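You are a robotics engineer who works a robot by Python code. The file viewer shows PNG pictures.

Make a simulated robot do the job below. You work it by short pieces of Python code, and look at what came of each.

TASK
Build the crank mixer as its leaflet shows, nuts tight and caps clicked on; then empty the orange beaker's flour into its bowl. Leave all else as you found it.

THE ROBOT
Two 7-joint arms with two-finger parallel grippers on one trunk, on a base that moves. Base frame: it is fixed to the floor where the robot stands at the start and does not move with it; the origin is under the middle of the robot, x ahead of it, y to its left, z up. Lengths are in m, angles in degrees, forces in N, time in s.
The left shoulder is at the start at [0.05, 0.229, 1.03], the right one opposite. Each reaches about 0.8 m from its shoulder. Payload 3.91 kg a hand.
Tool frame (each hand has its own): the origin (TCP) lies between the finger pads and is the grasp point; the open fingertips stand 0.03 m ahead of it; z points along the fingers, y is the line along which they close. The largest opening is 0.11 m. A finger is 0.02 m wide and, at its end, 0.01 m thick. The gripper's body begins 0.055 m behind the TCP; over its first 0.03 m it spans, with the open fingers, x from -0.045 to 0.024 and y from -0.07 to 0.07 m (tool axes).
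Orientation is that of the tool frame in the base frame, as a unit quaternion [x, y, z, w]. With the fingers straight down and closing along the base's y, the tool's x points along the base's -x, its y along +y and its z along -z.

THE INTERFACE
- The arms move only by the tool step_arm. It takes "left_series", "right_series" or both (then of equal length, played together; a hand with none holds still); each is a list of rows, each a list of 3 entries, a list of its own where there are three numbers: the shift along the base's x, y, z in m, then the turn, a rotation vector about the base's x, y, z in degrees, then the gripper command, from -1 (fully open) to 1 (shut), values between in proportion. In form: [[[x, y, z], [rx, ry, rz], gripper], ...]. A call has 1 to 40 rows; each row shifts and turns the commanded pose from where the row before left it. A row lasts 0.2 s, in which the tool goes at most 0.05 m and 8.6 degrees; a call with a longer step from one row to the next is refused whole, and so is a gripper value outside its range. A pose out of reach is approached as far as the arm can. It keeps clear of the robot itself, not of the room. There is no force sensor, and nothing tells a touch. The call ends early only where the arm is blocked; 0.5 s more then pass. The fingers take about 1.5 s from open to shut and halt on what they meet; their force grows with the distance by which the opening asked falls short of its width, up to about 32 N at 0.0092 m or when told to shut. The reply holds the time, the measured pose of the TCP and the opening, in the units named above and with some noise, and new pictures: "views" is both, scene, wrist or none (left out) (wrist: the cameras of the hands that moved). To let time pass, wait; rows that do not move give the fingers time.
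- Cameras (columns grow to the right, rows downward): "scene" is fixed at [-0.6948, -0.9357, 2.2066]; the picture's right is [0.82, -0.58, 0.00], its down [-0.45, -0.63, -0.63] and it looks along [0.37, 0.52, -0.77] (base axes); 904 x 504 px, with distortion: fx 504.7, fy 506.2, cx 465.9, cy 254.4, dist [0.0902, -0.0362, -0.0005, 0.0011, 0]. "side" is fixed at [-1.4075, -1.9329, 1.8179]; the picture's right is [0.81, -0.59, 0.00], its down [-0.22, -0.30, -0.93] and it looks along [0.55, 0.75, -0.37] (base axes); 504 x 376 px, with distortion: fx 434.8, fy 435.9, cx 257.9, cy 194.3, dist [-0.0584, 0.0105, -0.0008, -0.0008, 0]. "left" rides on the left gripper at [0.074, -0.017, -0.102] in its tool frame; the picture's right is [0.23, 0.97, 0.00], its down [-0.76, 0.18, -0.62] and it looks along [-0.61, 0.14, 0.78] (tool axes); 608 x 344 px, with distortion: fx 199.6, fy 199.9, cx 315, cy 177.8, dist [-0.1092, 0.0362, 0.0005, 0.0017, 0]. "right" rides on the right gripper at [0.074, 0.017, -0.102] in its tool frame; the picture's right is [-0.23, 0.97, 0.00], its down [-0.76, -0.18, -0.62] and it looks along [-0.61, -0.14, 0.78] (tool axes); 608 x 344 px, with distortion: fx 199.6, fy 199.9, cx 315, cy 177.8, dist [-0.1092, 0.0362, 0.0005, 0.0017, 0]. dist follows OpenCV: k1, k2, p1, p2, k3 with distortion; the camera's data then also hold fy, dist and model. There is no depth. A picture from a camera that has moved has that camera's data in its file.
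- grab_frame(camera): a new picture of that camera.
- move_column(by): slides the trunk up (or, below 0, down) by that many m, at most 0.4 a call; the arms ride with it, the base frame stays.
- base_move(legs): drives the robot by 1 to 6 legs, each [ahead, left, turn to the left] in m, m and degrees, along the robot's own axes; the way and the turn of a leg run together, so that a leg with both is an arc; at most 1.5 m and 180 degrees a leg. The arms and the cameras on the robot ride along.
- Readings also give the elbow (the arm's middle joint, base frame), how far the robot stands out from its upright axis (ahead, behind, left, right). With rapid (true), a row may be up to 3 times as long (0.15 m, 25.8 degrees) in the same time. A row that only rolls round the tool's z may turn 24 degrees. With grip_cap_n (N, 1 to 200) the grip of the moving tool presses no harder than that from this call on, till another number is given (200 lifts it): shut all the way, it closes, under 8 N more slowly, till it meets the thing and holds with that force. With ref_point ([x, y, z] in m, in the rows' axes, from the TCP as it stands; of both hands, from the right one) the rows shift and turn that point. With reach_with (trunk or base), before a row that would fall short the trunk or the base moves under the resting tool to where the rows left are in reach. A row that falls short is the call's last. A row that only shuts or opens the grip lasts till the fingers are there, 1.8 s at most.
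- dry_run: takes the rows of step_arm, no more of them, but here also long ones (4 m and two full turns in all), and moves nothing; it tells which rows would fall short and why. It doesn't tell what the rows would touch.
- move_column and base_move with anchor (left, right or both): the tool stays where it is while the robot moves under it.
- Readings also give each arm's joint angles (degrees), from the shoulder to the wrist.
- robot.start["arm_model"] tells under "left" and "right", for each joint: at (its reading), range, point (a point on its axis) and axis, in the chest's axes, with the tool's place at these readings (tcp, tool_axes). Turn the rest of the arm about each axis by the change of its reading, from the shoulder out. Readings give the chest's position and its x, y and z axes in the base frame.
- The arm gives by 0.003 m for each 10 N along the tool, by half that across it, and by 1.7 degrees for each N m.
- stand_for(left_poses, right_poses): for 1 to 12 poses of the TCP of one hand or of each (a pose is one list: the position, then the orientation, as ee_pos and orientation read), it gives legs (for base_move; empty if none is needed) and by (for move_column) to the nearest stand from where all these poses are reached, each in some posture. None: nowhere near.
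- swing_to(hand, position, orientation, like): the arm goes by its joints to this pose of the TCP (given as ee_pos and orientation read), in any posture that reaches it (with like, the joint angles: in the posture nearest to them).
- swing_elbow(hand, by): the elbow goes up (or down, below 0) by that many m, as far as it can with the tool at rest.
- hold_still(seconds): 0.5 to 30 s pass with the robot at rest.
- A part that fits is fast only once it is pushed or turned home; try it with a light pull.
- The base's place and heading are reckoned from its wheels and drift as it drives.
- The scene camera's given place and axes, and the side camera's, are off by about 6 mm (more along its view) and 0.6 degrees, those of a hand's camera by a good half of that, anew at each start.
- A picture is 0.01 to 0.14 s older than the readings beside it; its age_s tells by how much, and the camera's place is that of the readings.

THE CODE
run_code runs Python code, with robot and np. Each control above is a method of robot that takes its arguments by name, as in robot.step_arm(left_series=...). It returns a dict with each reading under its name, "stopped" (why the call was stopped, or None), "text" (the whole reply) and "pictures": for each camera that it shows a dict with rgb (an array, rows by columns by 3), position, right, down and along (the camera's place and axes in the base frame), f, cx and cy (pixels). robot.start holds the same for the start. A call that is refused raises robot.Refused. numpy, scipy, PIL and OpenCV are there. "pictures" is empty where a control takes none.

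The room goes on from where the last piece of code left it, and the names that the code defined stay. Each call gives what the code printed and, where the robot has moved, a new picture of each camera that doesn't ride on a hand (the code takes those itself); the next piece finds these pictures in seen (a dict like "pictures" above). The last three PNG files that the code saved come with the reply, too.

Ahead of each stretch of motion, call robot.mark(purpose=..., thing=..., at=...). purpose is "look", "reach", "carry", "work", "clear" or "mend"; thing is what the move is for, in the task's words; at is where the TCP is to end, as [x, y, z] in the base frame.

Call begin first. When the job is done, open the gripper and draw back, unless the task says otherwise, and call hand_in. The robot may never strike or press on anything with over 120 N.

Request:
begin()

```text
The code runs in /workdir/runs/start0.
t: 0.0
left_ee_pos: [0.3504, -0.024, 1.0456]
left_orientation: [-0.001, 1.0, 0.0, 0.001]
left_grip_width: 0.1098
left_joint angles: [106.8, 8.3, -70.0, 94.4, -70.7, 110.1, -87.6]
left_elbow: [0.3442, 0.2558, 1.1268]
right_ee_pos: [0.3333, -0.4536, 0.9726]
right_orientation: [0.0, 1.0, 0.0, 0.0]
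right_grip_width: 0.1104
right_joint angles: [14.1, 115.4, -8.0, 109.7, 115.6, -88.3, 14.4]
right_elbow: [0.0373, -0.5112, 1.1591]
trunk travel left (down, up): [-0.25, 0.253]
robot x, y, heading: [-0.0004, 0.0018, 0.0]
stands out: [0.411, 0.295, 0.314, 0.577]
chest position: [-0.0001, -0.0, 1.0305]
chest axes: [[1.0, 0.0, 0.0], [0.0, 1.0, 0.0], [0.0, 0.0, 1.0]]
at 0 s; pictures: scene, side
```

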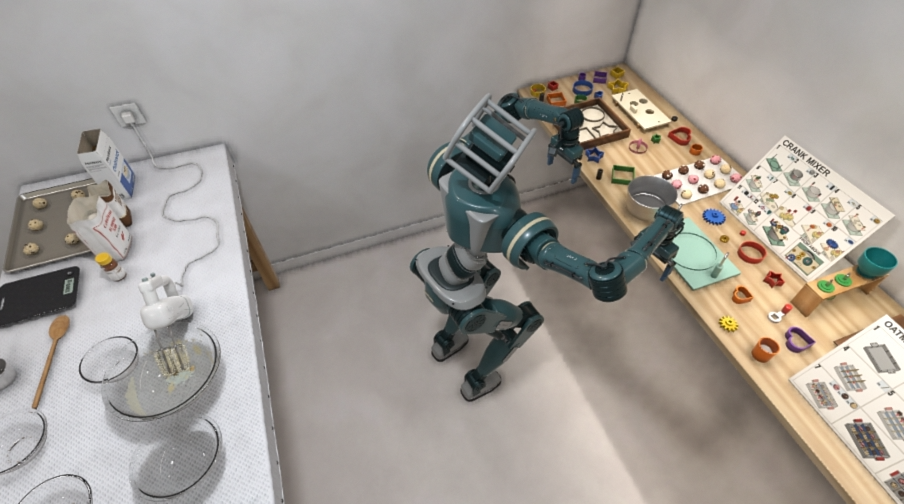

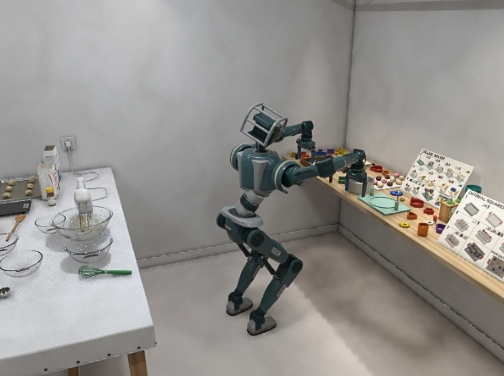

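```python
from PIL import Image
import cv2, json
print(robot.start.keys())
print(robot.start['arm_model'])
P={}
for c in ['scene','side','left','right']:
    r=robot.grab_frame(camera=c)
    print(r.keys())
    p=r['pictures'][c]
    P[c]=p
    print(c,{k:v for k,v in p.items() if k!='rgb'})
def save(img,name,scale=1,box=None):
    im=Image.fromarray(img)
    if box: im=im.crop(box)
    if scale!=1: im=im.resize((int(im.width*scale),int(im.height*scale)),Image.LANCZOS)
    im.save(name)
save(P['scene']['rgb'],'a.png',4,(560,50,904,400))
save(P['left']['rgb'],'l.png',2)
save(P['right']['rgb'],'r.png',2)
```

```text
dict_keys(['stopped', 'text', 't', 'left_ee_pos', 'left_orientation', 'left_grip_width', 'left_joint angles', 'left_elbow', 'right_ee_pos', 'right_orientation', 'right_grip_width', 'right_joint angles', 'right_elbow', 'trunk travel left (down, up)', 'robot x, y, heading', 'stands out', 'chest position', 'chest axes', 'pictures', 'arm_model'])
{'left': {'at': [106.8, 8.34, -70.04, 94.36, -70.68, 110.1, -87.59], 'range': [[-66.0, 170.0], [-23.0, 147.0], [-147.0, 147.0], [2.0, 144.0], [-164.0, 164.0], [-115.0, 115.0], [-172.0, 172.0]], 'point': [[0.05, 0.1646, 0.0], [0.05, 0.229, 0.0], [0.1381, 0.2425, 0.0266], [0.3443, 0.2554, 0.096], [0.3593, 0.1668, 0.1352], [0.3511, -0.0246, 0.2053], [0.3513, -0.0246, 0.1503]], 'axis': [[0.0, -1.0, 0.0], [-0.289, 0.0, 0.9573], [-0.9472, -0.1451, -0.2859], [0.3191, -0.3378, -0.8855], [0.0402, 0.9383, -0.3435], [0.9991, -0.042, 0.0023], [-0.0023, -0.0002, 1.0]], 'slides': [False, False, False, False, False, False, False], 'tcp': [0.3516, -0.0246, 0.0153], 'tool_axes': [[-1.0, -0.0001, -0.0023], [-0.0002, 1.0, 0.0001], [0.0023, 0.0002, -1.0]]}, 'right': {'at': [14.06, 115.43, -8.04, 109.7, 115.61, -88.33, 14.36], 'range': [[-66.0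, 170.0], [-23.0, 147.0], [-147.0, 147.0], [2.0, 144.0], [-164.0, 164.0], [-115.0, 115.0], [-172.0, 172.0]], 'point': [[0.05, -0.1646, 0.0], [0.05, -0.229, 0.0], [0.0403, -0.313, 0.0387], [0.0375, -0.5102, 0.1315], [0.1352, -0.5038, 0.1373], [0.3327, -0.4532, 0.1314], [0.3327, -0.4532, 0.0764]], 'axis': [[0.0, -1.0, 0.0], [-0.97, 0.0, -0.2429], [-0.1043, -0.9031, 0.4166], [-0.0816, 0.4252, 0.9014], [0.9683, 0.2479, -0.0292], [0.248, -0.9688, 0.0], [-0.0001, 0.0, -1.0]], 'slides': [False, False, False, False, False, False, False], 'tcp': [0.3327, -0.4532, -0.0586], 'tool_axes': [[-1.0, 0.0, 0.0001], [0.0, 1.0, 0.0], [-0.0001, 0.0, -1.0]]}}
dict_keys(['stopped', 'text', 'taken', 'pictures'])
scene {'position': array([-0.6948, -0.9357,  2.2066]), 'right': array([ 0.8154, -0.5789,  0.    ]), 'down': array([-0.4476, -0.6305, -0.6342]), 'along': array([ 0.3671,  0.5171, -0.7732]), 'f': 504.7, 'cx': 465.9, 'cy': 254.4, 'fy': 506.2, 'dist': array([ 0.0902, -0.0362, -0.0005,  0.0011,  0.    ]), 'model': 'radial', 'age_s': 0.111}
dict_keys(['stopped', 'text', 'taken', 'pictures'])
side {'position': array([-1.4075, -1.9329,  1.8179]), 'right': array([ 0.8081, -0.589 ,  0.    ]), 'down': array([-0.2168, -0.2975, -0.9298]), 'along': array([ 0.5477,  0.7514, -0.3681]), 'f': 434.8, 'cx': 257.9, 'cy': 194.3, 'fy': 435.9, 'dist': array([-0.0584,  0.0105, -0.0008, -0.0008,  0.    ]), 'model': 'radial', 'age_s': 0.064}
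dict_keys(['stopped', 'text', 'taken', 'pictures'])
left {'position': array([ 0.2779, -0.0434,  1.1474]), 'right': array([-0.2269,  0.9739, -0.    ]), 'down': array([0.7602, 0.1771, 0.625 ]), 'along': array([ 0.6087,  0.1417, -0.7806]), 'f': 199.6, 'cx': 315.0, 'cy': 177.8, 'fy': 199.9, 'dist': array([-0.1092,  0.0362,  0.0005,  0.0017,  0.    ]), 'model': 'radial', 'age_s': 0.022}
dict_keys(['stopped', 'text', 'taken', 'pictures'])
right {'position': array([ 0.2585, -0.4354,  1.0723]), 'right': array([ 2.282e-01,  9.736e-01, -8.000e-04]), 'down': array([ 0.7616, -0.178 ,  0.6232]), 'along': array([ 0.6066, -0.1427, -0.7821]), 'f': 199.6, 'cx': 315.0, 'cy': 177.8, 'fy': 199.9, 'dist': array([-0.1092,  0.0362,  0.0005,  0.0017,  0.    ]), 'model': 'radial', 'age_s': 0.046}
at 0 s; pictures: a.png, l.png, r.png
```

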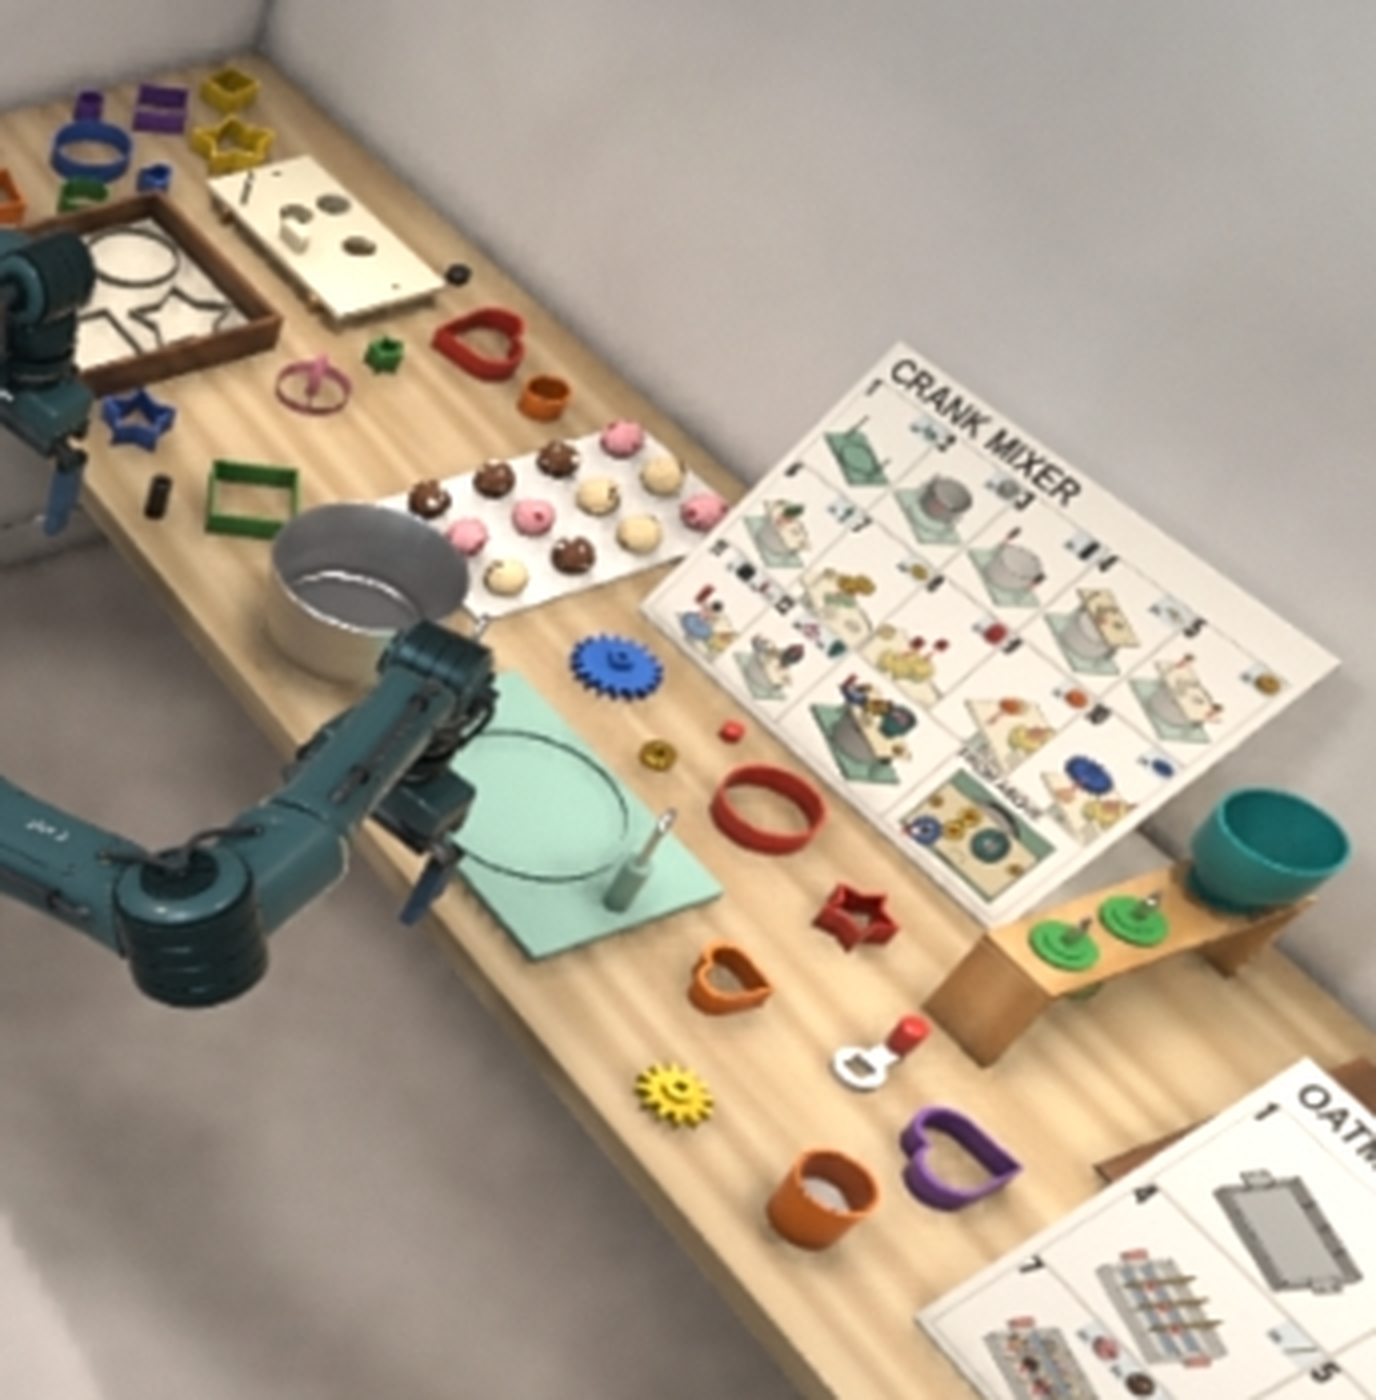

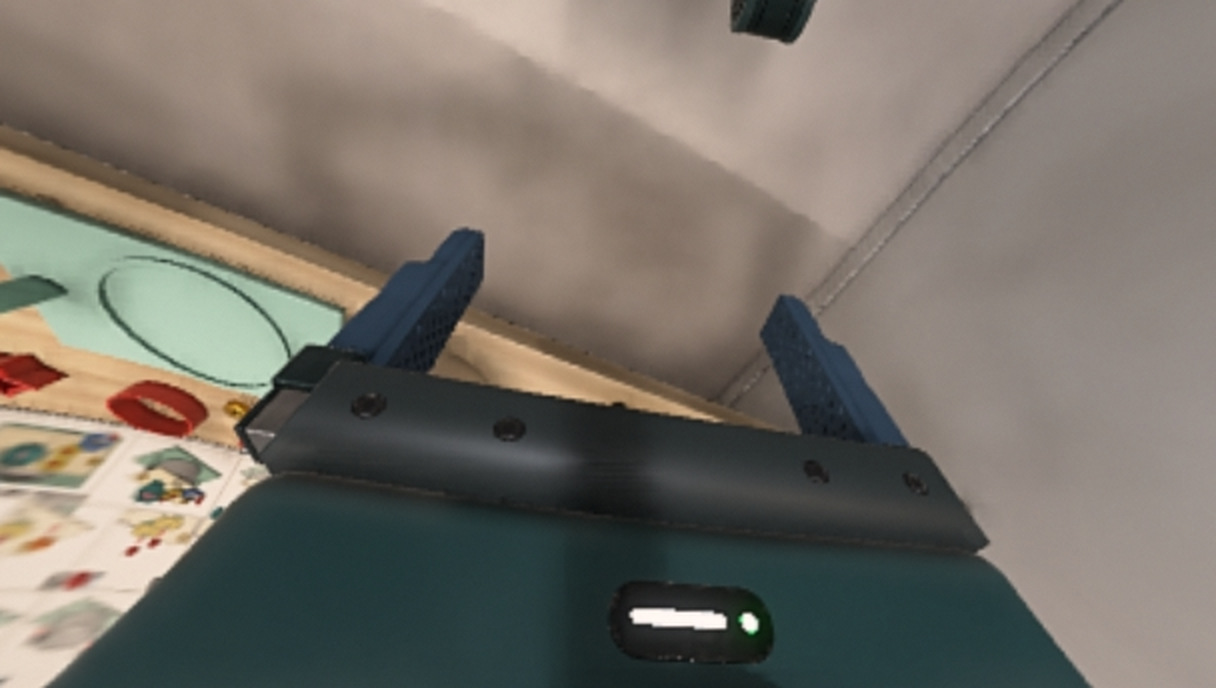

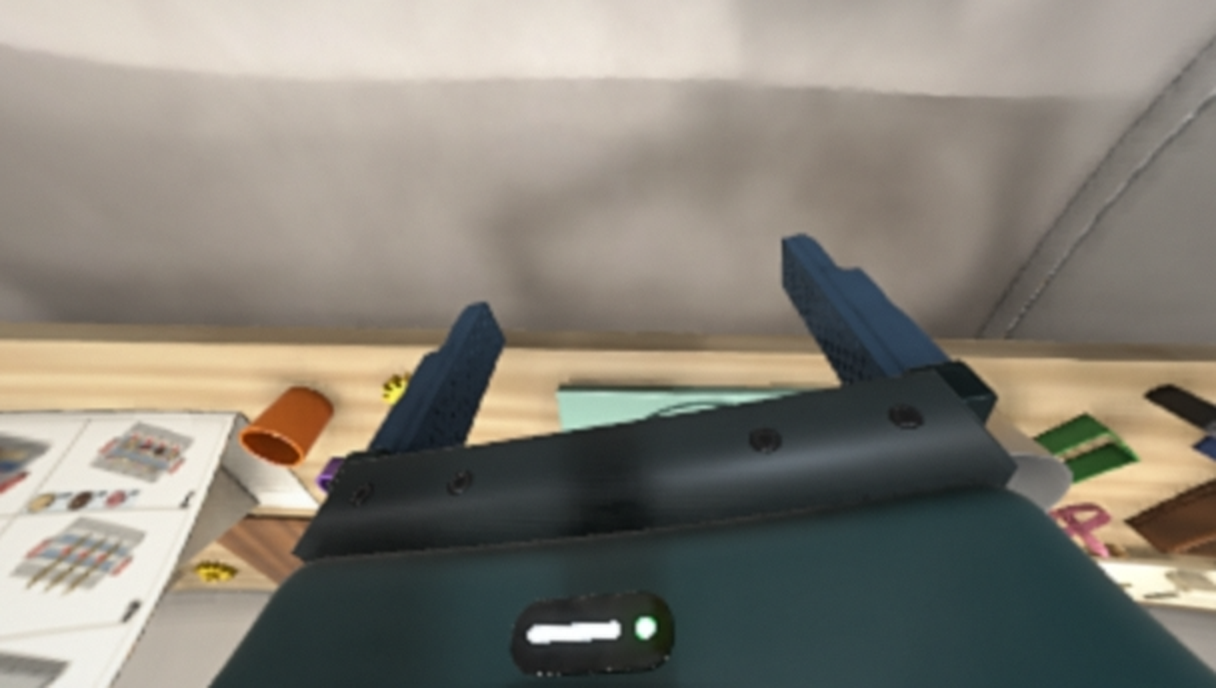

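```python
from scipy.spatial.transform import Rotation as Rot
def avg(cam,n=8):
    ims=[];
    for i in range(n):
        p=robot.grab_frame(camera=cam)['pictures'][cam]; ims.append(p['rgb'].astype(np.float32))
    p=dict(p); p['rgb']=np.clip(np.mean(ims,0)+0.5,0,255).astype(np.uint8); p['f32']=np.mean(ims,0)
    return p
def Kof(p): return np.array([[p['f'],0,p['cx']],[0,p['fy'],p['cy']],[0,0,1.]])
def Rof(p):
    M=np.array([p['right'],p['down'],p['along']],float).T
    u,s,vt=np.linalg.svd(M); return u@vt
def ray(p,uv):
    uv=np.array(uv,float).reshape(-1,1,2)
    n=cv2.undistortPointsIter(uv,Kof(p),np.array(p['dist'],float),None,None,(cv2.TERM_CRITERIA_COUNT|cv2.TERM_CRITERIA_EPS,100,1e-10)).reshape(-1,2)
    d=np.c_[n,np.ones(len(n))]@Rof(p).T
    d/=np.linalg.norm(d,axis=1)[:,None]
    return d if len(d)>1 else d[0]
def onz(p,uv,z):
    d=ray(p,uv); o=np.array(p['position'])
    if d.ndim==1: return o+d*(z-o[2])/d[2]
    return o+d*((z-o[2])/d[:,2])[:,None]
def proj(p,X):
    X=np.array(X,float).reshape(-1,3)
    c=(X-np.array(p['position']))@Rof(p)
    uv,_=cv2.projectPoints(c.reshape(-1,1,3),np.zeros(3),np.zeros(3),Kof(p),np.array(p['dist'],float))
    uv=uv.reshape(-1,2)
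    return uv if len(uv)>1 else uv[0]
def tri(obs):
    A=np.zeros((3,3));b=np.zeros(3)
    for p,uv in obs:
        d=ray(p,uv);M=np.eye(3)-np.outer(d,d);A+=M;b+=M@np.array(p['position'])
    X=np.linalg.solve(A,b)
    return X,[np.round(proj(p,X)-np.array(uv),1) for p,uv in obs]
from PIL import ImageDraw
def zoom(p,box,scale,name,pts=None,step=10,grid=True):
    img=p['rgb'] if isinstance(p,dict) else p
    x0,y0,x1,y1=box
    im=Image.fromarray(img).crop(box).resize((int((x1-x0)*scale),int((y1-y0)*scale)),Image.BICUBIC)
    d=ImageDraw.Draw(im)
    if grid:
        for x in range((x0+step-1)//step*step,x1,step):
            X=(x-x0+.5)*scale; d.line([X,0,X,8],fill=(255,0,255)); d.text((X+2,8),str(x),fill=(255,0,255))
        for y in range((y0+step-1)//step*step,y1,step):
            Y=(y-y0+.5)*scale; d.line([0,Y,8,Y],fill=(255,0,255)); d.text((10,Y-5),str(y),fill=(255,0,255))
    if pts is not None:
        for u,v in np.array(pts).reshape(-1,2):
            X=(u-x0+.5)*scale;Y=(v-y0+.5)*scale
            d.ellipse([X-1.5,Y-1.5,X+1.5,Y+1.5],fill=(255,0,255))
    im.save(name)
np.set_printoptions(precision=4,suppress=True)
S0=avg('scene',12); D0=avg('side',12); L0=avg('left',6); R0=avg('right',6)
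zoom(S0,(715,130,900,290),7,'a.png')
zoom(D0,(270,125,504,285),6,'b.png')
zoom(S0,(510,55,740,230),6,'c.png')
```

```text
at 0 s; pictures: a.png, b.png, c.png
```

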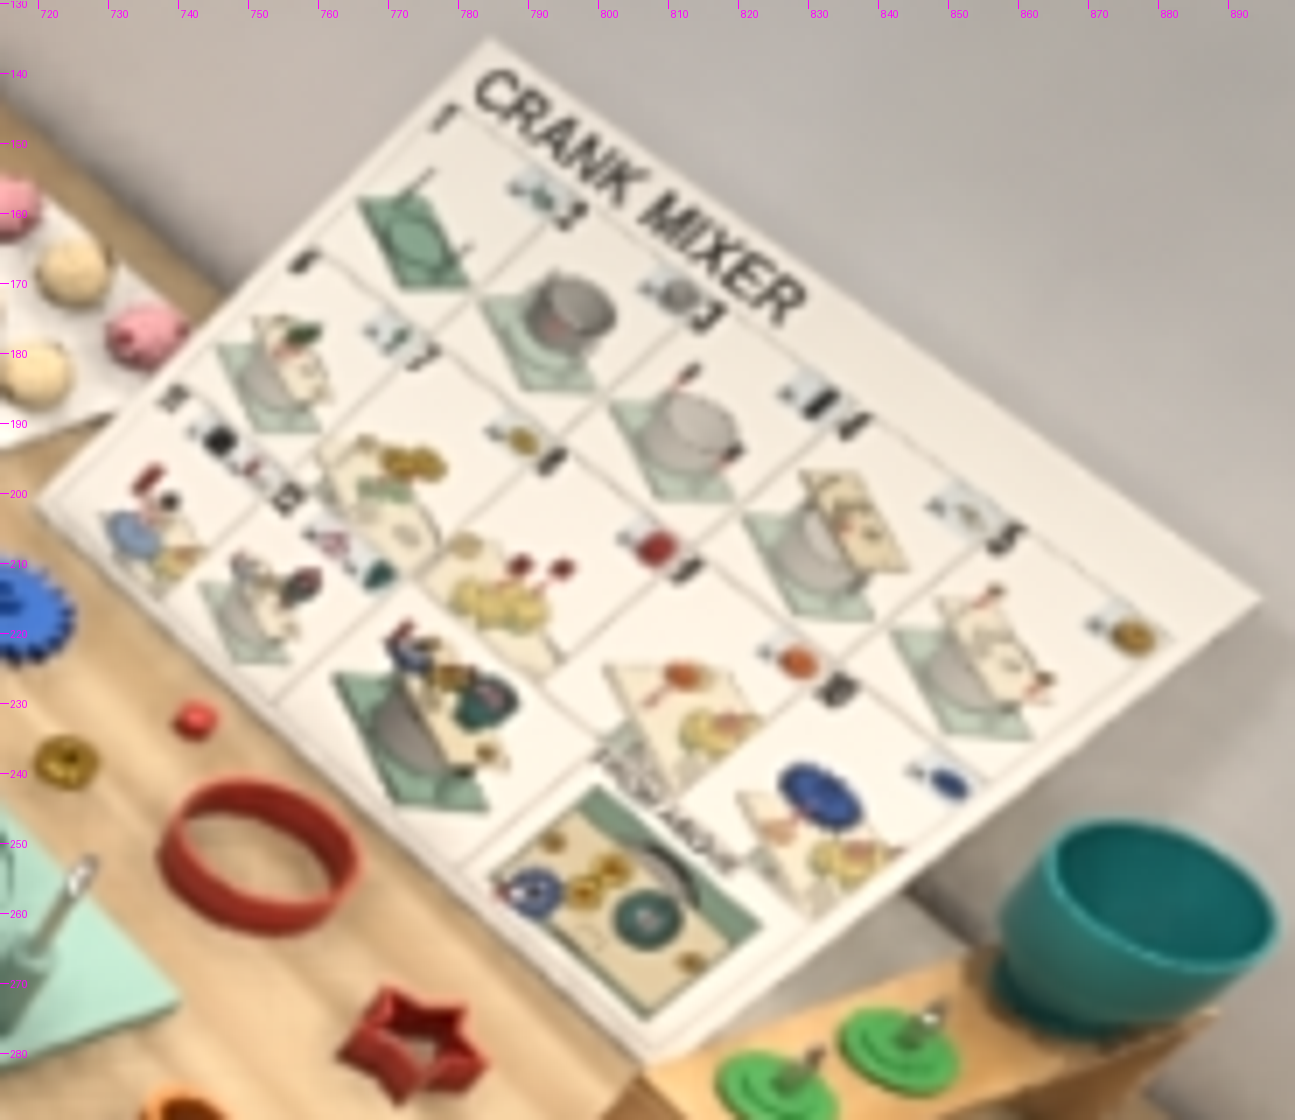

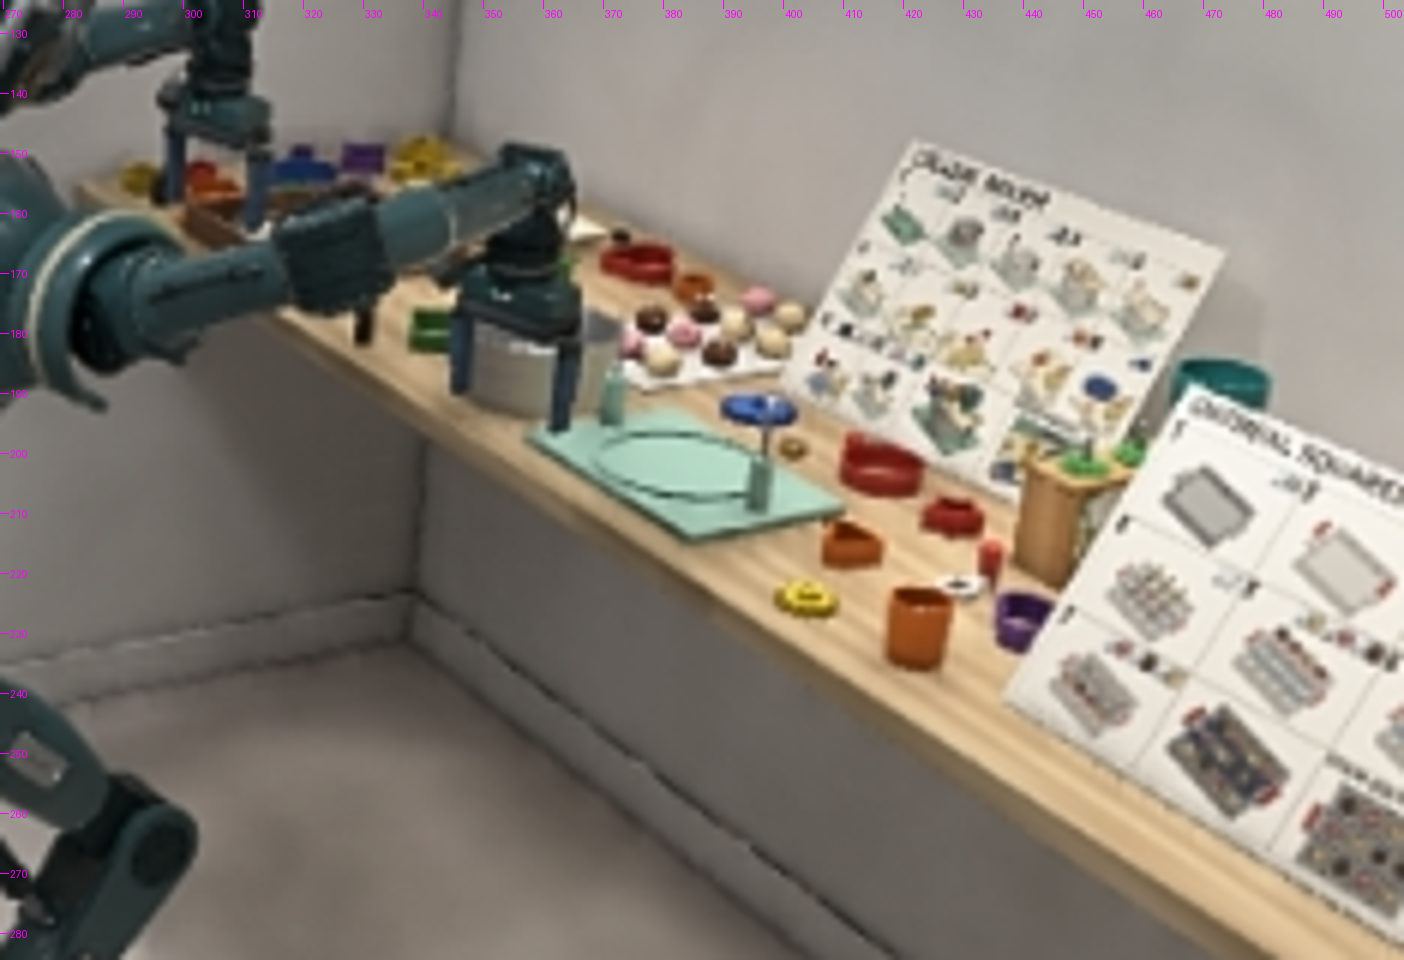

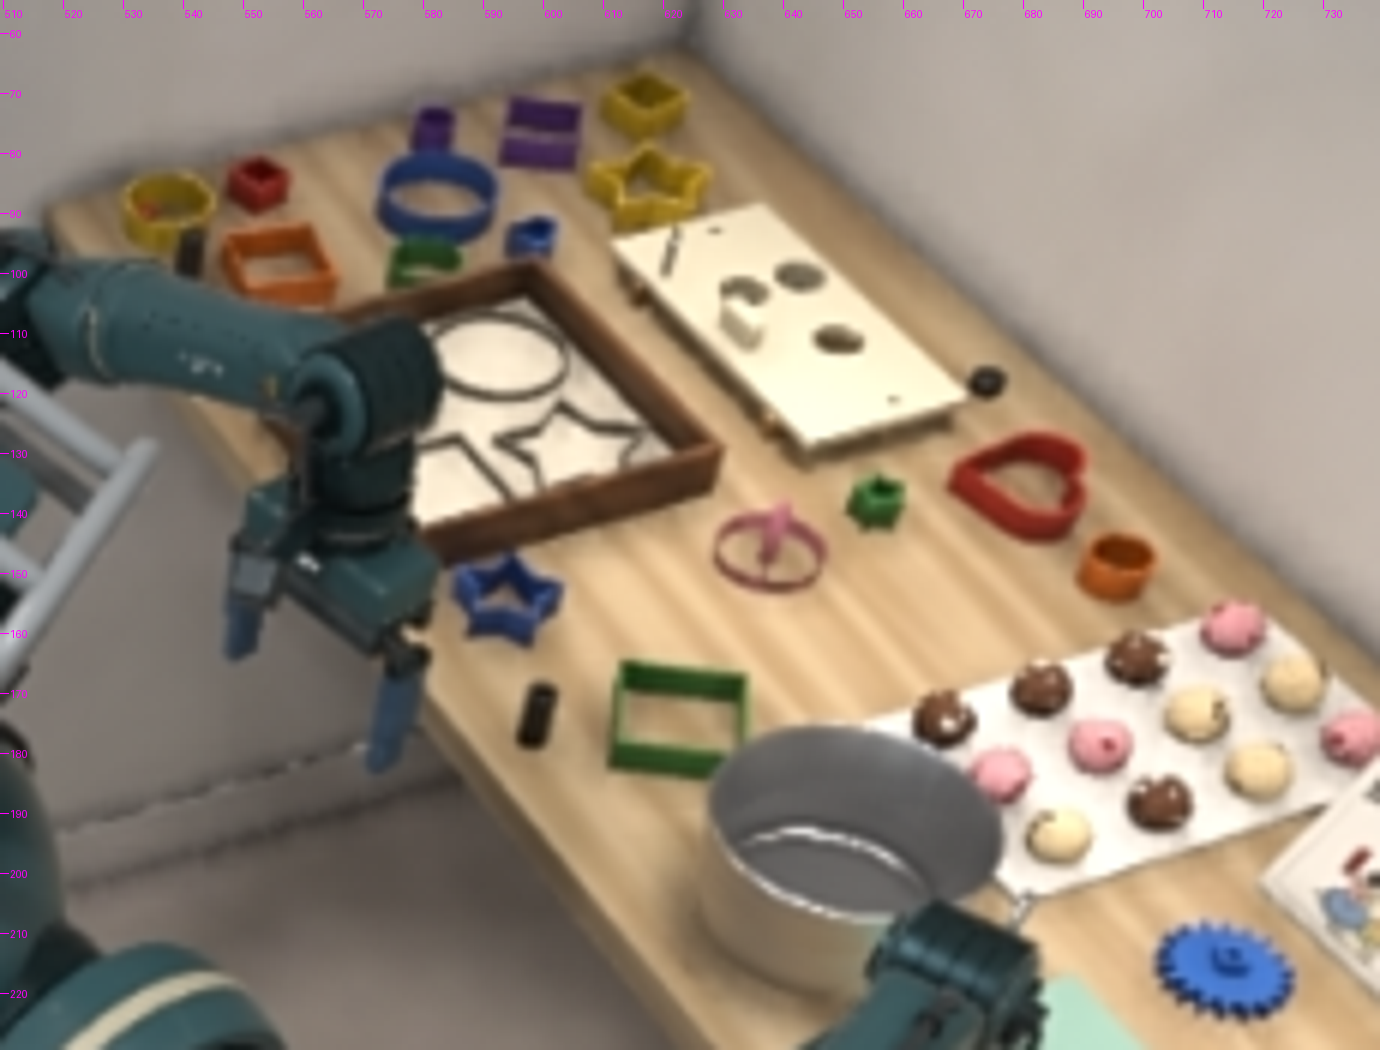

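```python
zoom(S0,(660,190,904,400),5.5,'a.png')
zoom(S0,(740,280,904,504),5,'b.png')
pairs={'base near-right corner':((693.5,289),(384.5,214)),'base far-right':((740,272.5),(410,209)),'ygear':((728.5,323.5),(403.7,224)),'bgear':((714,216),(395.7,192.5)),'nut':((724,238.5),(401.5,199)),'leaf TL':((784.5,135),(421.5,148)),'leaf TR':((894.5,215),(473.5,166)),'leaf BL':((719.5,202),(398.5,190)),'spacer':((599,174),(330,178.5)),'post top':((727,252.5),(397.5,190.5)),'blackcap':((674,118),(373,163.7))}
for k,(a,b) in pairs.items():
    print(k,tri([(S0,a),(D0,b)]))
```

```text
base near-right corner (array([ 0.4826, -0.5615,  0.8219]), [array([-2.5,  0.3]), array([ 1.3, -0.4])])
base far-right (array([ 0.6602, -0.6044,  0.8225]), [array([-2.8,  0.4]), array([ 1.3, -0.5])])
ygear (array([ 0.4618, -0.7075,  0.8221]), [array([-2.9,  0.3]), array([ 1.4, -0.5])])
bgear (array([ 0.8088, -0.3887,  0.822 ]), [array([-2.2,  0.4]), array([ 1.1, -0.4])])
nut (array([ 0.7461, -0.4794,  0.8224]), [array([-2.2,  0.4]), array([ 1.1, -0.4])])
leaf TL (array([ 1.039 , -0.3796,  1.074 ]), [array([-2.1,  0.6]), array([ 0.9, -0.5])])
leaf TR (array([ 0.9471, -0.7859,  1.0772]), [array([-3. ,  0.7]), array([ 1.1, -0.7])])
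leaf BL (array([ 0.9   , -0.3464,  0.8063]), [array([-2.9,  0.6]), array([ 1.4, -0.6])])
spacer (array([0.6202, 0.0115, 0.8391]), [array([-1.6,  0.3]), array([ 0.9, -0.2])])
post top (array([ 0.5786, -0.5605,  0.9417]), [array([-2.8,  0.5]), array([ 1.3, -0.5])])
blackcap (array([1.1602, 0.0934, 0.8226]), [array([-1.2,  0.3]), array([ 0.6, -0.2])])
at 0 s; pictures: a.png, b.png
```

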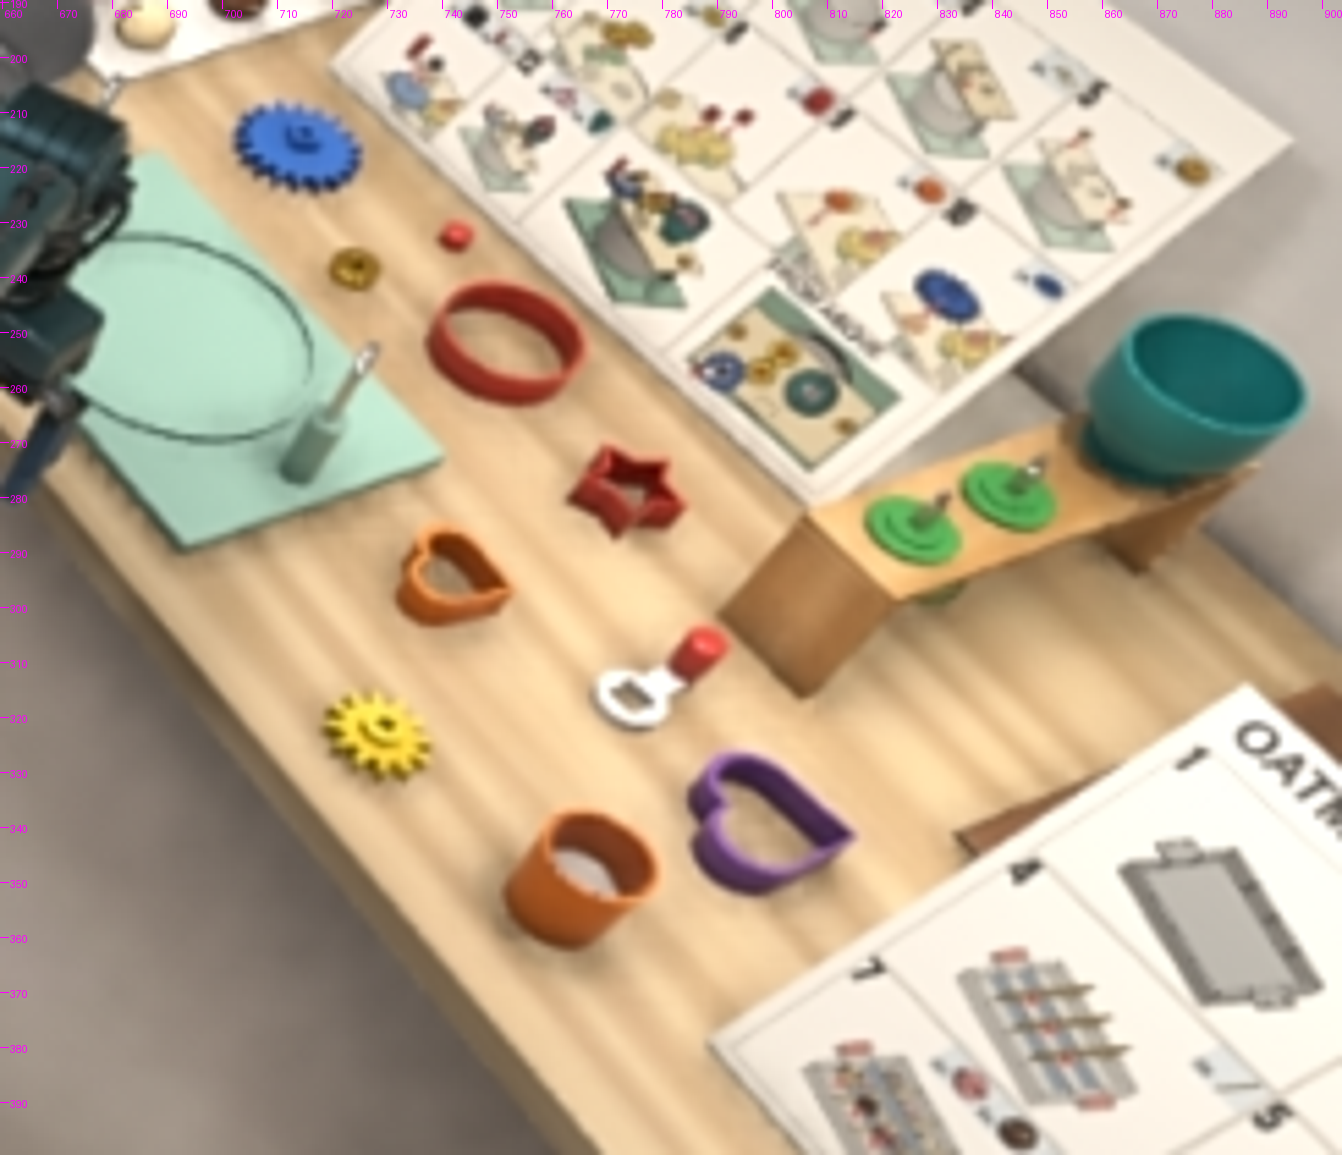

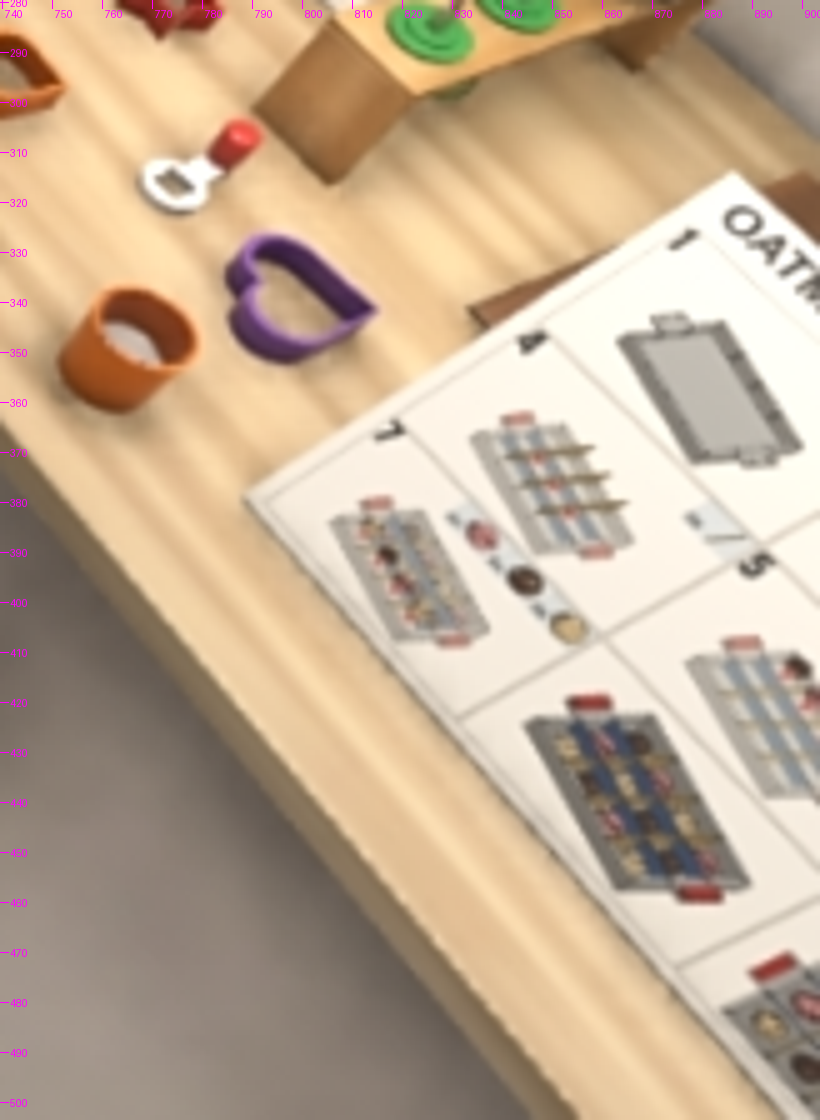

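```python
def ortho(p,O,ex,ey,W,H,res):
    # picture right = ex, picture down = ey, O = top-left
    xs=(np.arange(int(W/res))+.5)*res; ys=(np.arange(int(H/res))+.5)*res
    X=np.array(O)[None,None]+xs[None,:,None]*np.array(ex)+ys[:,None,None]*np.array(ey)
    c=(X.reshape(-1,3)-np.array(p['position']))@Rof(p)
    x=c[:,0]/c[:,2];y=c[:,1]/c[:,2];r2=x*x+y*y
    k1,k2,p1,p2,k3=p['dist']
    f=1+k1*r2+k2*r2*r2
    u=p['f']*(x*f+2*p1*x*y+p2*(r2+2*x*x))+p['cx']; v=p['fy']*(y*f+p1*(r2+2*y*y)+2*p2*x*y)+p['cy']
    u[c[:,2]<=0.01]=-100
    return cv2.remap(p['rgb'],u.reshape(len(ys),-1).astype(np.float32),v.reshape(len(ys),-1).astype(np.float32),cv2.INTER_CUBIC)
def topmap(p,x0,x1,y0,y1,z,res,name,step=0.1,pts=None):
    im=Image.fromarray(ortho(p,[x1,y1,z],[0,-1,0],[-1,0,0],y1-y0,x1-x0,res)); d=ImageDraw.Draw(im)
    for x in np.arange(np.ceil(x0/step)*step,x1,step):
        d.line([0,(x1-x)/res,10,(x1-x)/res],fill=(255,0,255)); d.text((12,(x1-x)/res-5),'%.3f'%x,fill=(255,0,255))
        for y in np.arange(np.ceil(y0/step)*step,y1,step):
            d.point([((y1-y)/res+i,(x1-x)/res+j) for i,j in [(0,0),(1,0),(-1,0),(0,1),(0,-1)]],fill=(255,0,255))
    for y in np.arange(np.ceil(y0/step)*step,y1,step):
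        d.line([(y1-y)/res,0,(y1-y)/res,10],fill=(255,0,255)); d.text(((y1-y)/res+2,10),'%.3f'%y,fill=(255,0,255))
    if pts is not None:
        for q in pts:
            X=(y1-q[1])/res;Y=(x1-q[0])/res; d.ellipse([X-2,Y-2,X+2,Y+2],fill=(0,255,255))
    im.save(name)
topmap(S0,0.2,1.4,-1.3,0.7,0.81,0.00125,'a.png')
zoom(R0,(0,150,608,344),2.5,'b.png',step=20)
```

```text
at 0 s; pictures: a.png, b.png
```

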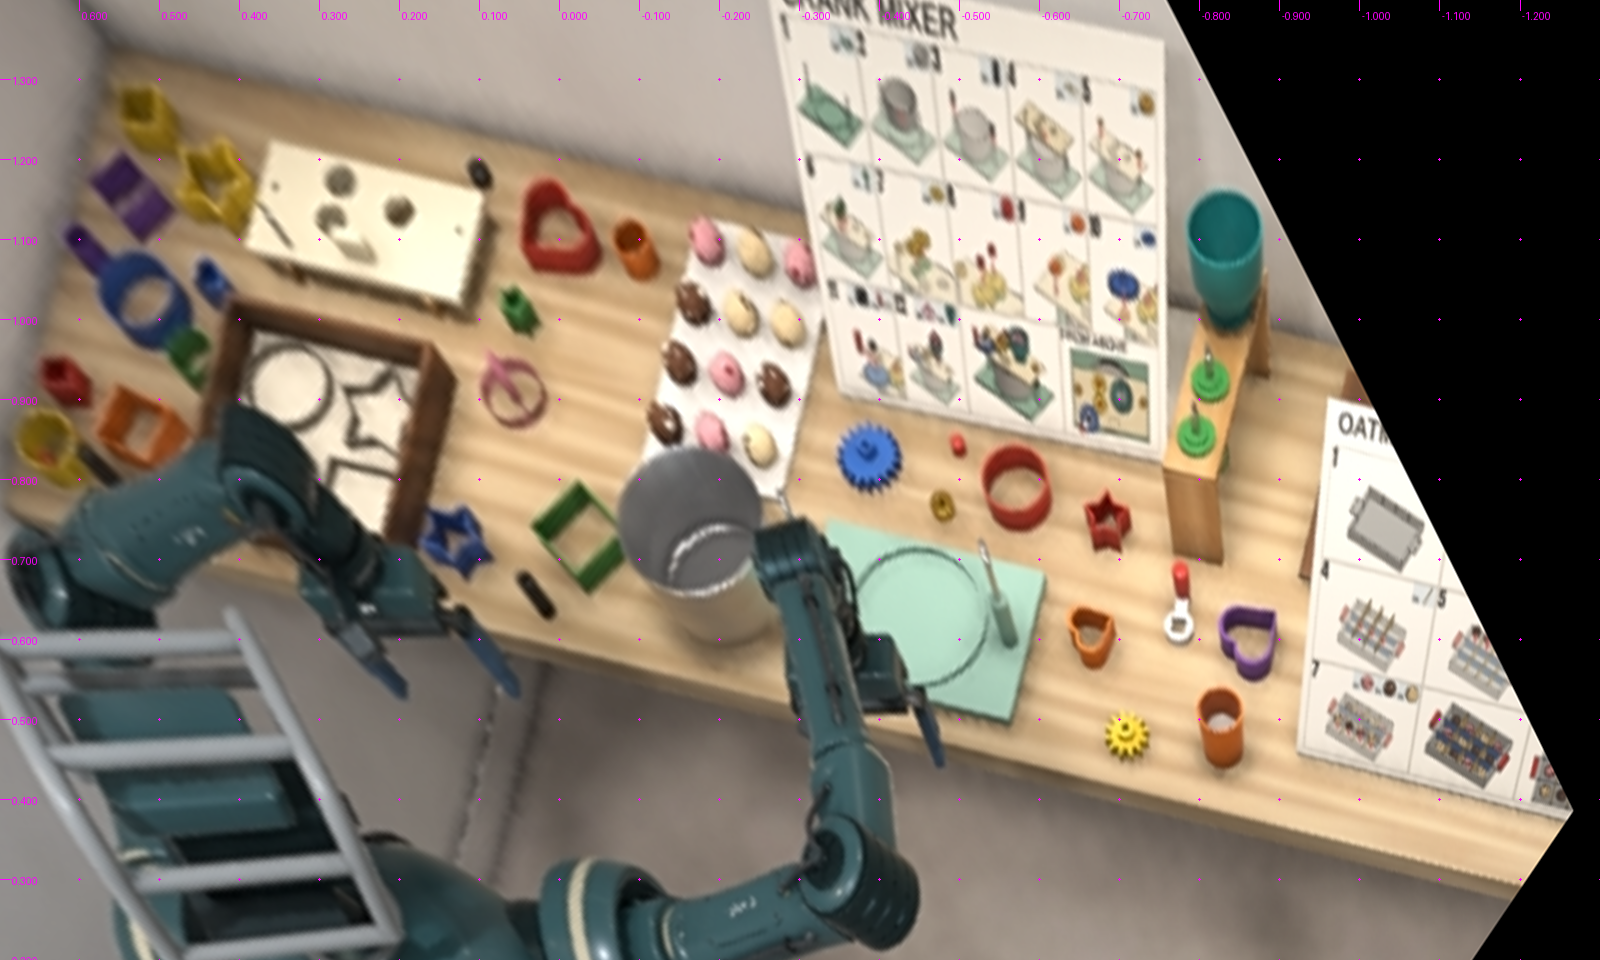

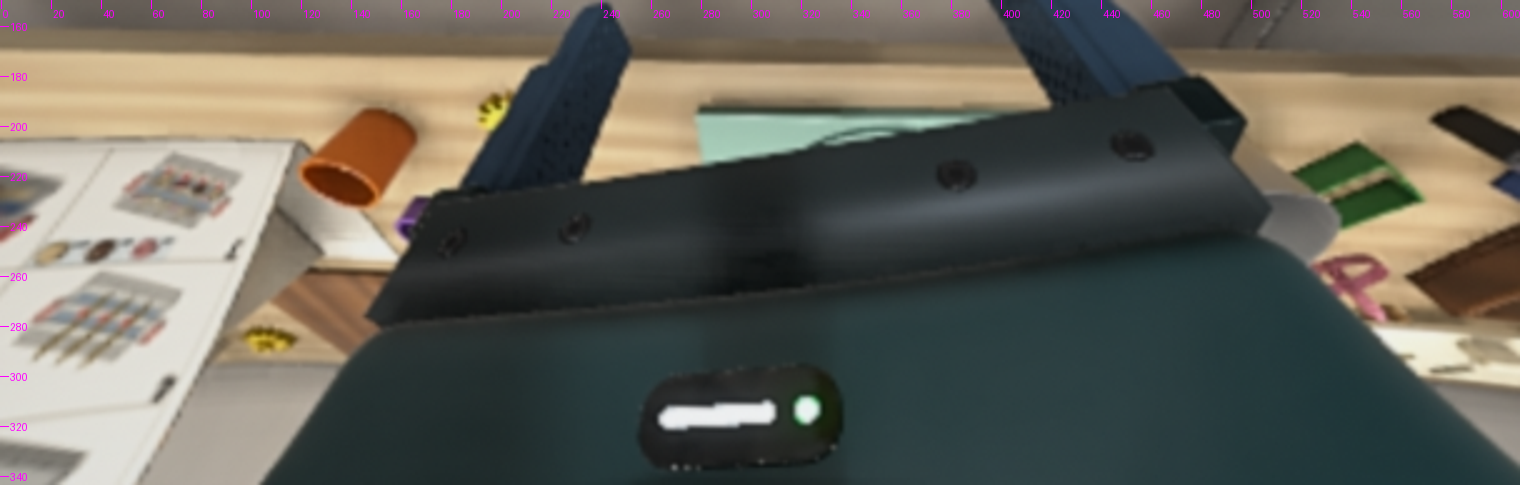

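```python
print(onz(R0,(107,285),0.815), onz(R0,(197,194),0.815), onz(S0,(728.5,323.5),0.815))
print('edge',onz(R0,[(20,172),(300,177),(590,180)],0.81))
print('base',onz(R0,[(279,195)],0.818), onz(S0,(693.5,289),0.818))
AM=robot.start['arm_model']
def fk(h,q,full=False):
    m=AM[h]; R=np.eye(3); t=np.zeros(3); pts=[];axs=[]
    for i in range(7):
        a=np.array(m['axis'][i]);a=a/np.linalg.norm(a); p=np.array(m['point'][i])
        pts.append(R@p+t);axs.append(R@a)
        Ri=Rot.from_rotvec(a*np.radians(q[i]-m['at'][i])).as_matrix()
        t=R@(p-Ri@p)+t; R=R@Ri
    Rt=np.array(m['tool_axes']).T
    if full: return R@np.array(m['tcp'])+t,R@Rt,np.array(pts),np.array(axs)
    return R@np.array(m['tcp'])+t,R@Rt
def ik(h,pos,Rm,q0,it=150,mid=0.0):
    m=AM[h]; lo,hi=np.array(m['range']).T; q=np.array(q0,float)
    for k in range(it):
        p,R,pts,axs=fk(h,q,True)
        e=np.r_[pos-p,0.3*Rot.from_matrix(Rm@R.T).as_rotvec()]
        J=np.vstack([np.cross(axs,p-pts).T,0.3*axs.T])
        Ji=J.T@np.linalg.inv(J@J.T+1e-4*np.eye(6))
        dq=Ji@e
        z=-((q-(lo+hi)/2)/((hi-lo)/2))**5*0.1
        if k<it-20: dq+=(np.eye(7)-Ji@J)@z
        n=np.abs(dq).max()
        if n>0.2: dq*=0.2/n
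        q=np.clip(q+np.degrees(dq),lo+1,hi-1)
    return q,np.linalg.norm(e[:3]),np.degrees(np.linalg.norm(e[3:])/0.3)
def Rdown(yaw=0,pitch=0,roll=0):
    # yaw about base z (0: camera on the -x side), pitch>0: fingers lean towards ahead(yawed +x)
    R0_=np.array([[-1,0,0],[0,1,0],[0,0,-1.]]).T
    return (Rot.from_euler('z',yaw,degrees=True)*Rot.from_euler('y',-pitch,degrees=True)*Rot.from_euler('x',roll,degrees=True)).as_matrix()@R0_
for h,s in (('left',1),('right',-1)):
    for x in (0.35,0.45,0.55,0.65,0.72):
        for z in (-0.2,-0.3,-0.4):
            q,e1,e2=ik(h,np.array([x,s*0.1,z]),Rdown(0),AM[h]['at'])
            print(h,x,z,q.round(0),round(e1,4),round(e2,1))
```

```text
[ 0.7475 -1.2746  0.815 ] [ 0.4456 -0.7026  0.815 ] [ 0.476  -0.7107  0.815 ]
edge [[ 0.332  -0.9804  0.81  ]
 [ 0.4545 -0.5074  0.81  ]
 [ 0.5791 -0.0022  0.81  ]]
base [ 0.4789 -0.5523  0.818 ] [ 0.4935 -0.5642  0.818 ]
left 0.35 -0.2 [  98.   36. -100.  123.  -88.   82.  -94.] 0.0 0.0
left 0.35 -0.3 [  81.   35. -102.  119. -105.   79.  -94.] 0.0 0.0
left 0.35 -0.4 [  66.   33. -103.  109. -119.   73.  -97.] 0.0 0.0
left 0.45 -0.2 [  96.   31. -100.  101.  -86.   83. -111.] 0.0 0.0
left 0.45 -0.3 [  82.   30. -100.   97.  -98.   77. -111.] 0.0 0.0
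left 0.45 -0.4 [  70.   26. -101.   87. -108.   70. -114.] 0.0 0.0
left 0.55 -0.2 [  94.   21.  -98.   72.  -85.   85. -129.] 0.0 0.0
left 0.55 -0.3 [  82.   19.  -98.   68.  -93.   78. -130.] 0.0 0.0
left 0.55 -0.4 [  71.   14.  -97.   56.  -99.   70. -135.] 0.0 0.0
left 0.65 -0.2 [  89.   -8.  -89.    8.  -91.   89. -164.] 0.0017 0.2
left 0.65 -0.3 [  79.  -10.  -89.    3.  -94.   79. -166.] 0.0118 0.5
left 0.65 -0.4 [  70.  -10.  -89.    3.  -96.   70. -166.] 0.0363 0.9
left 0.72 -0.2 [  88.   -3.  -87.   15.  -94.   86. -161.] 0.0617 2.9
left 0.72 -0.3 [  80.   -2.  -90.   18.  -94.   76. -160.] 0.0658 4.4
left 0.72 -0.4 [  71.   -9.  -89.    3.  -96.   69. -167.] 0.0984 2.4
right 0.35 -0.2 [-65. 146.  62. 123. 100. -67.  85.] 0.0151 2.8
right 0.35 -0.3 [-65. 146.  48. 121.  87. -52.  91.] 0.0773 12.2
right 0.35 -0.4 [-65. 146.  39. 116.  73. -41. 102.] 0.1692 23.1
right 0.45 -0.2 [-65. 146.  61. 102. 106. -68.  67.] 0.054 8.1
right 0.45 -0.3 [-65. 146.  49. 101. 101. -53.  70.] 0.1131 15.5
right 0.45 -0.4 [-65. 146.  40.  98.  94. -40.  76.] 0.1986 24.7
right 0.55 -0.2 [-65. 146.  59.  78. 113. -70.  50.] 0.1304 16.6
right 0.55 -0.3 [-65. 146.  49.  79. 113. -55.  51.] 0.1829 22.2
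right 0.55 -0.4 [-65. 146.  41.  79. 112. -42.  53.] 0.2594 29.6
right 0.65 -0.2 [-65. 146.  57.  55. 121. -72.  35.] 0.2389 27.1
right 0.65 -0.3 [-65. 146.  48.  58. 124. -59.  36.] 0.2813 31.1
right 0.65 -0.4 [-65. 146.  41.  60. 126. -46.  36.] 0.3461 36.7
right 0.72 -0.2 [-65. 146.  55.  39. 126. -74.  27.] 0.3278 35.1
right 0.72 -0.3 [-65. 146.  47.  44. 131. -61.  27.] 0.3623 38.0
right 0.72 -0.4 [-65. 146.  41.  47. 134. -49.  27.] 0.4184 42.5
at 0 s; pictures: none, as the robot has not moved
```

```python
ps=[robot.grab_frame(camera='right') for i in range(8)]
for r in ps: 
    p=r['pictures']['right']; print(p['position'],p['along'],p['age_s'],r['taken'])
print(ps[0]['text'])
rng=np.random.default_rng(0)
def iks(h,pos,Rm,n=30):
    lo,hi=np.array(AM[h]['range']).T; out=[]
    for i in range(n):
        q,e1,e2=ik(h,pos,Rm,rng.uniform(lo,hi),120)
        if e1<0.002 and e2<0.5:
            if not any(np.abs(q-o).max()<25 for o in out): out.append(q)
    return out
for q in iks('right',np.array([0.45,-0.1,-0.3]),Rdown(0)): print(q.round(0), fk('right',q,True)[2][3])
zoom(D0,(200,90,380,345),4.5,'a.png')
zoom(S0,(390,80,600,410),3.5,'b.png')
```

```text
[ 0.2585 -0.4354  1.0723] [ 0.6066 -0.1427 -0.7821] 0.046 
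[ 0.2585 -0.4354  1.0723] [ 0.6066 -0.1427 -0.7821] 0.046 
[ 0.2585 -0.4354  1.0723] [ 0.6066 -0.1427 -0.7821] 0.046 
[ 0.2585 -0.4354  1.0723] [ 0.6066 -0.1427 -0.7821] 0.046 
[ 0.2585 -0.4354  1.0723] [ 0.6066 -0.1427 -0.7821] 0.046 
[ 0.2585 -0.4354  1.0723] [ 0.6066 -0.1427 -0.7821] 0.046 
[ 0.2585 -0.4354  1.0723] [ 0.6066 -0.1427 -0.7821] 0.046 
[ 0.2585 -0.4354  1.0723] [ 0.6066 -0.1427 -0.7821] 0.046 
taken
[  79.   30.  -96.   97. -101.   80. -112.] [ 0.3229 -0.3669 -0.0552]
at 0 s; pictures: a.png, b.png
```

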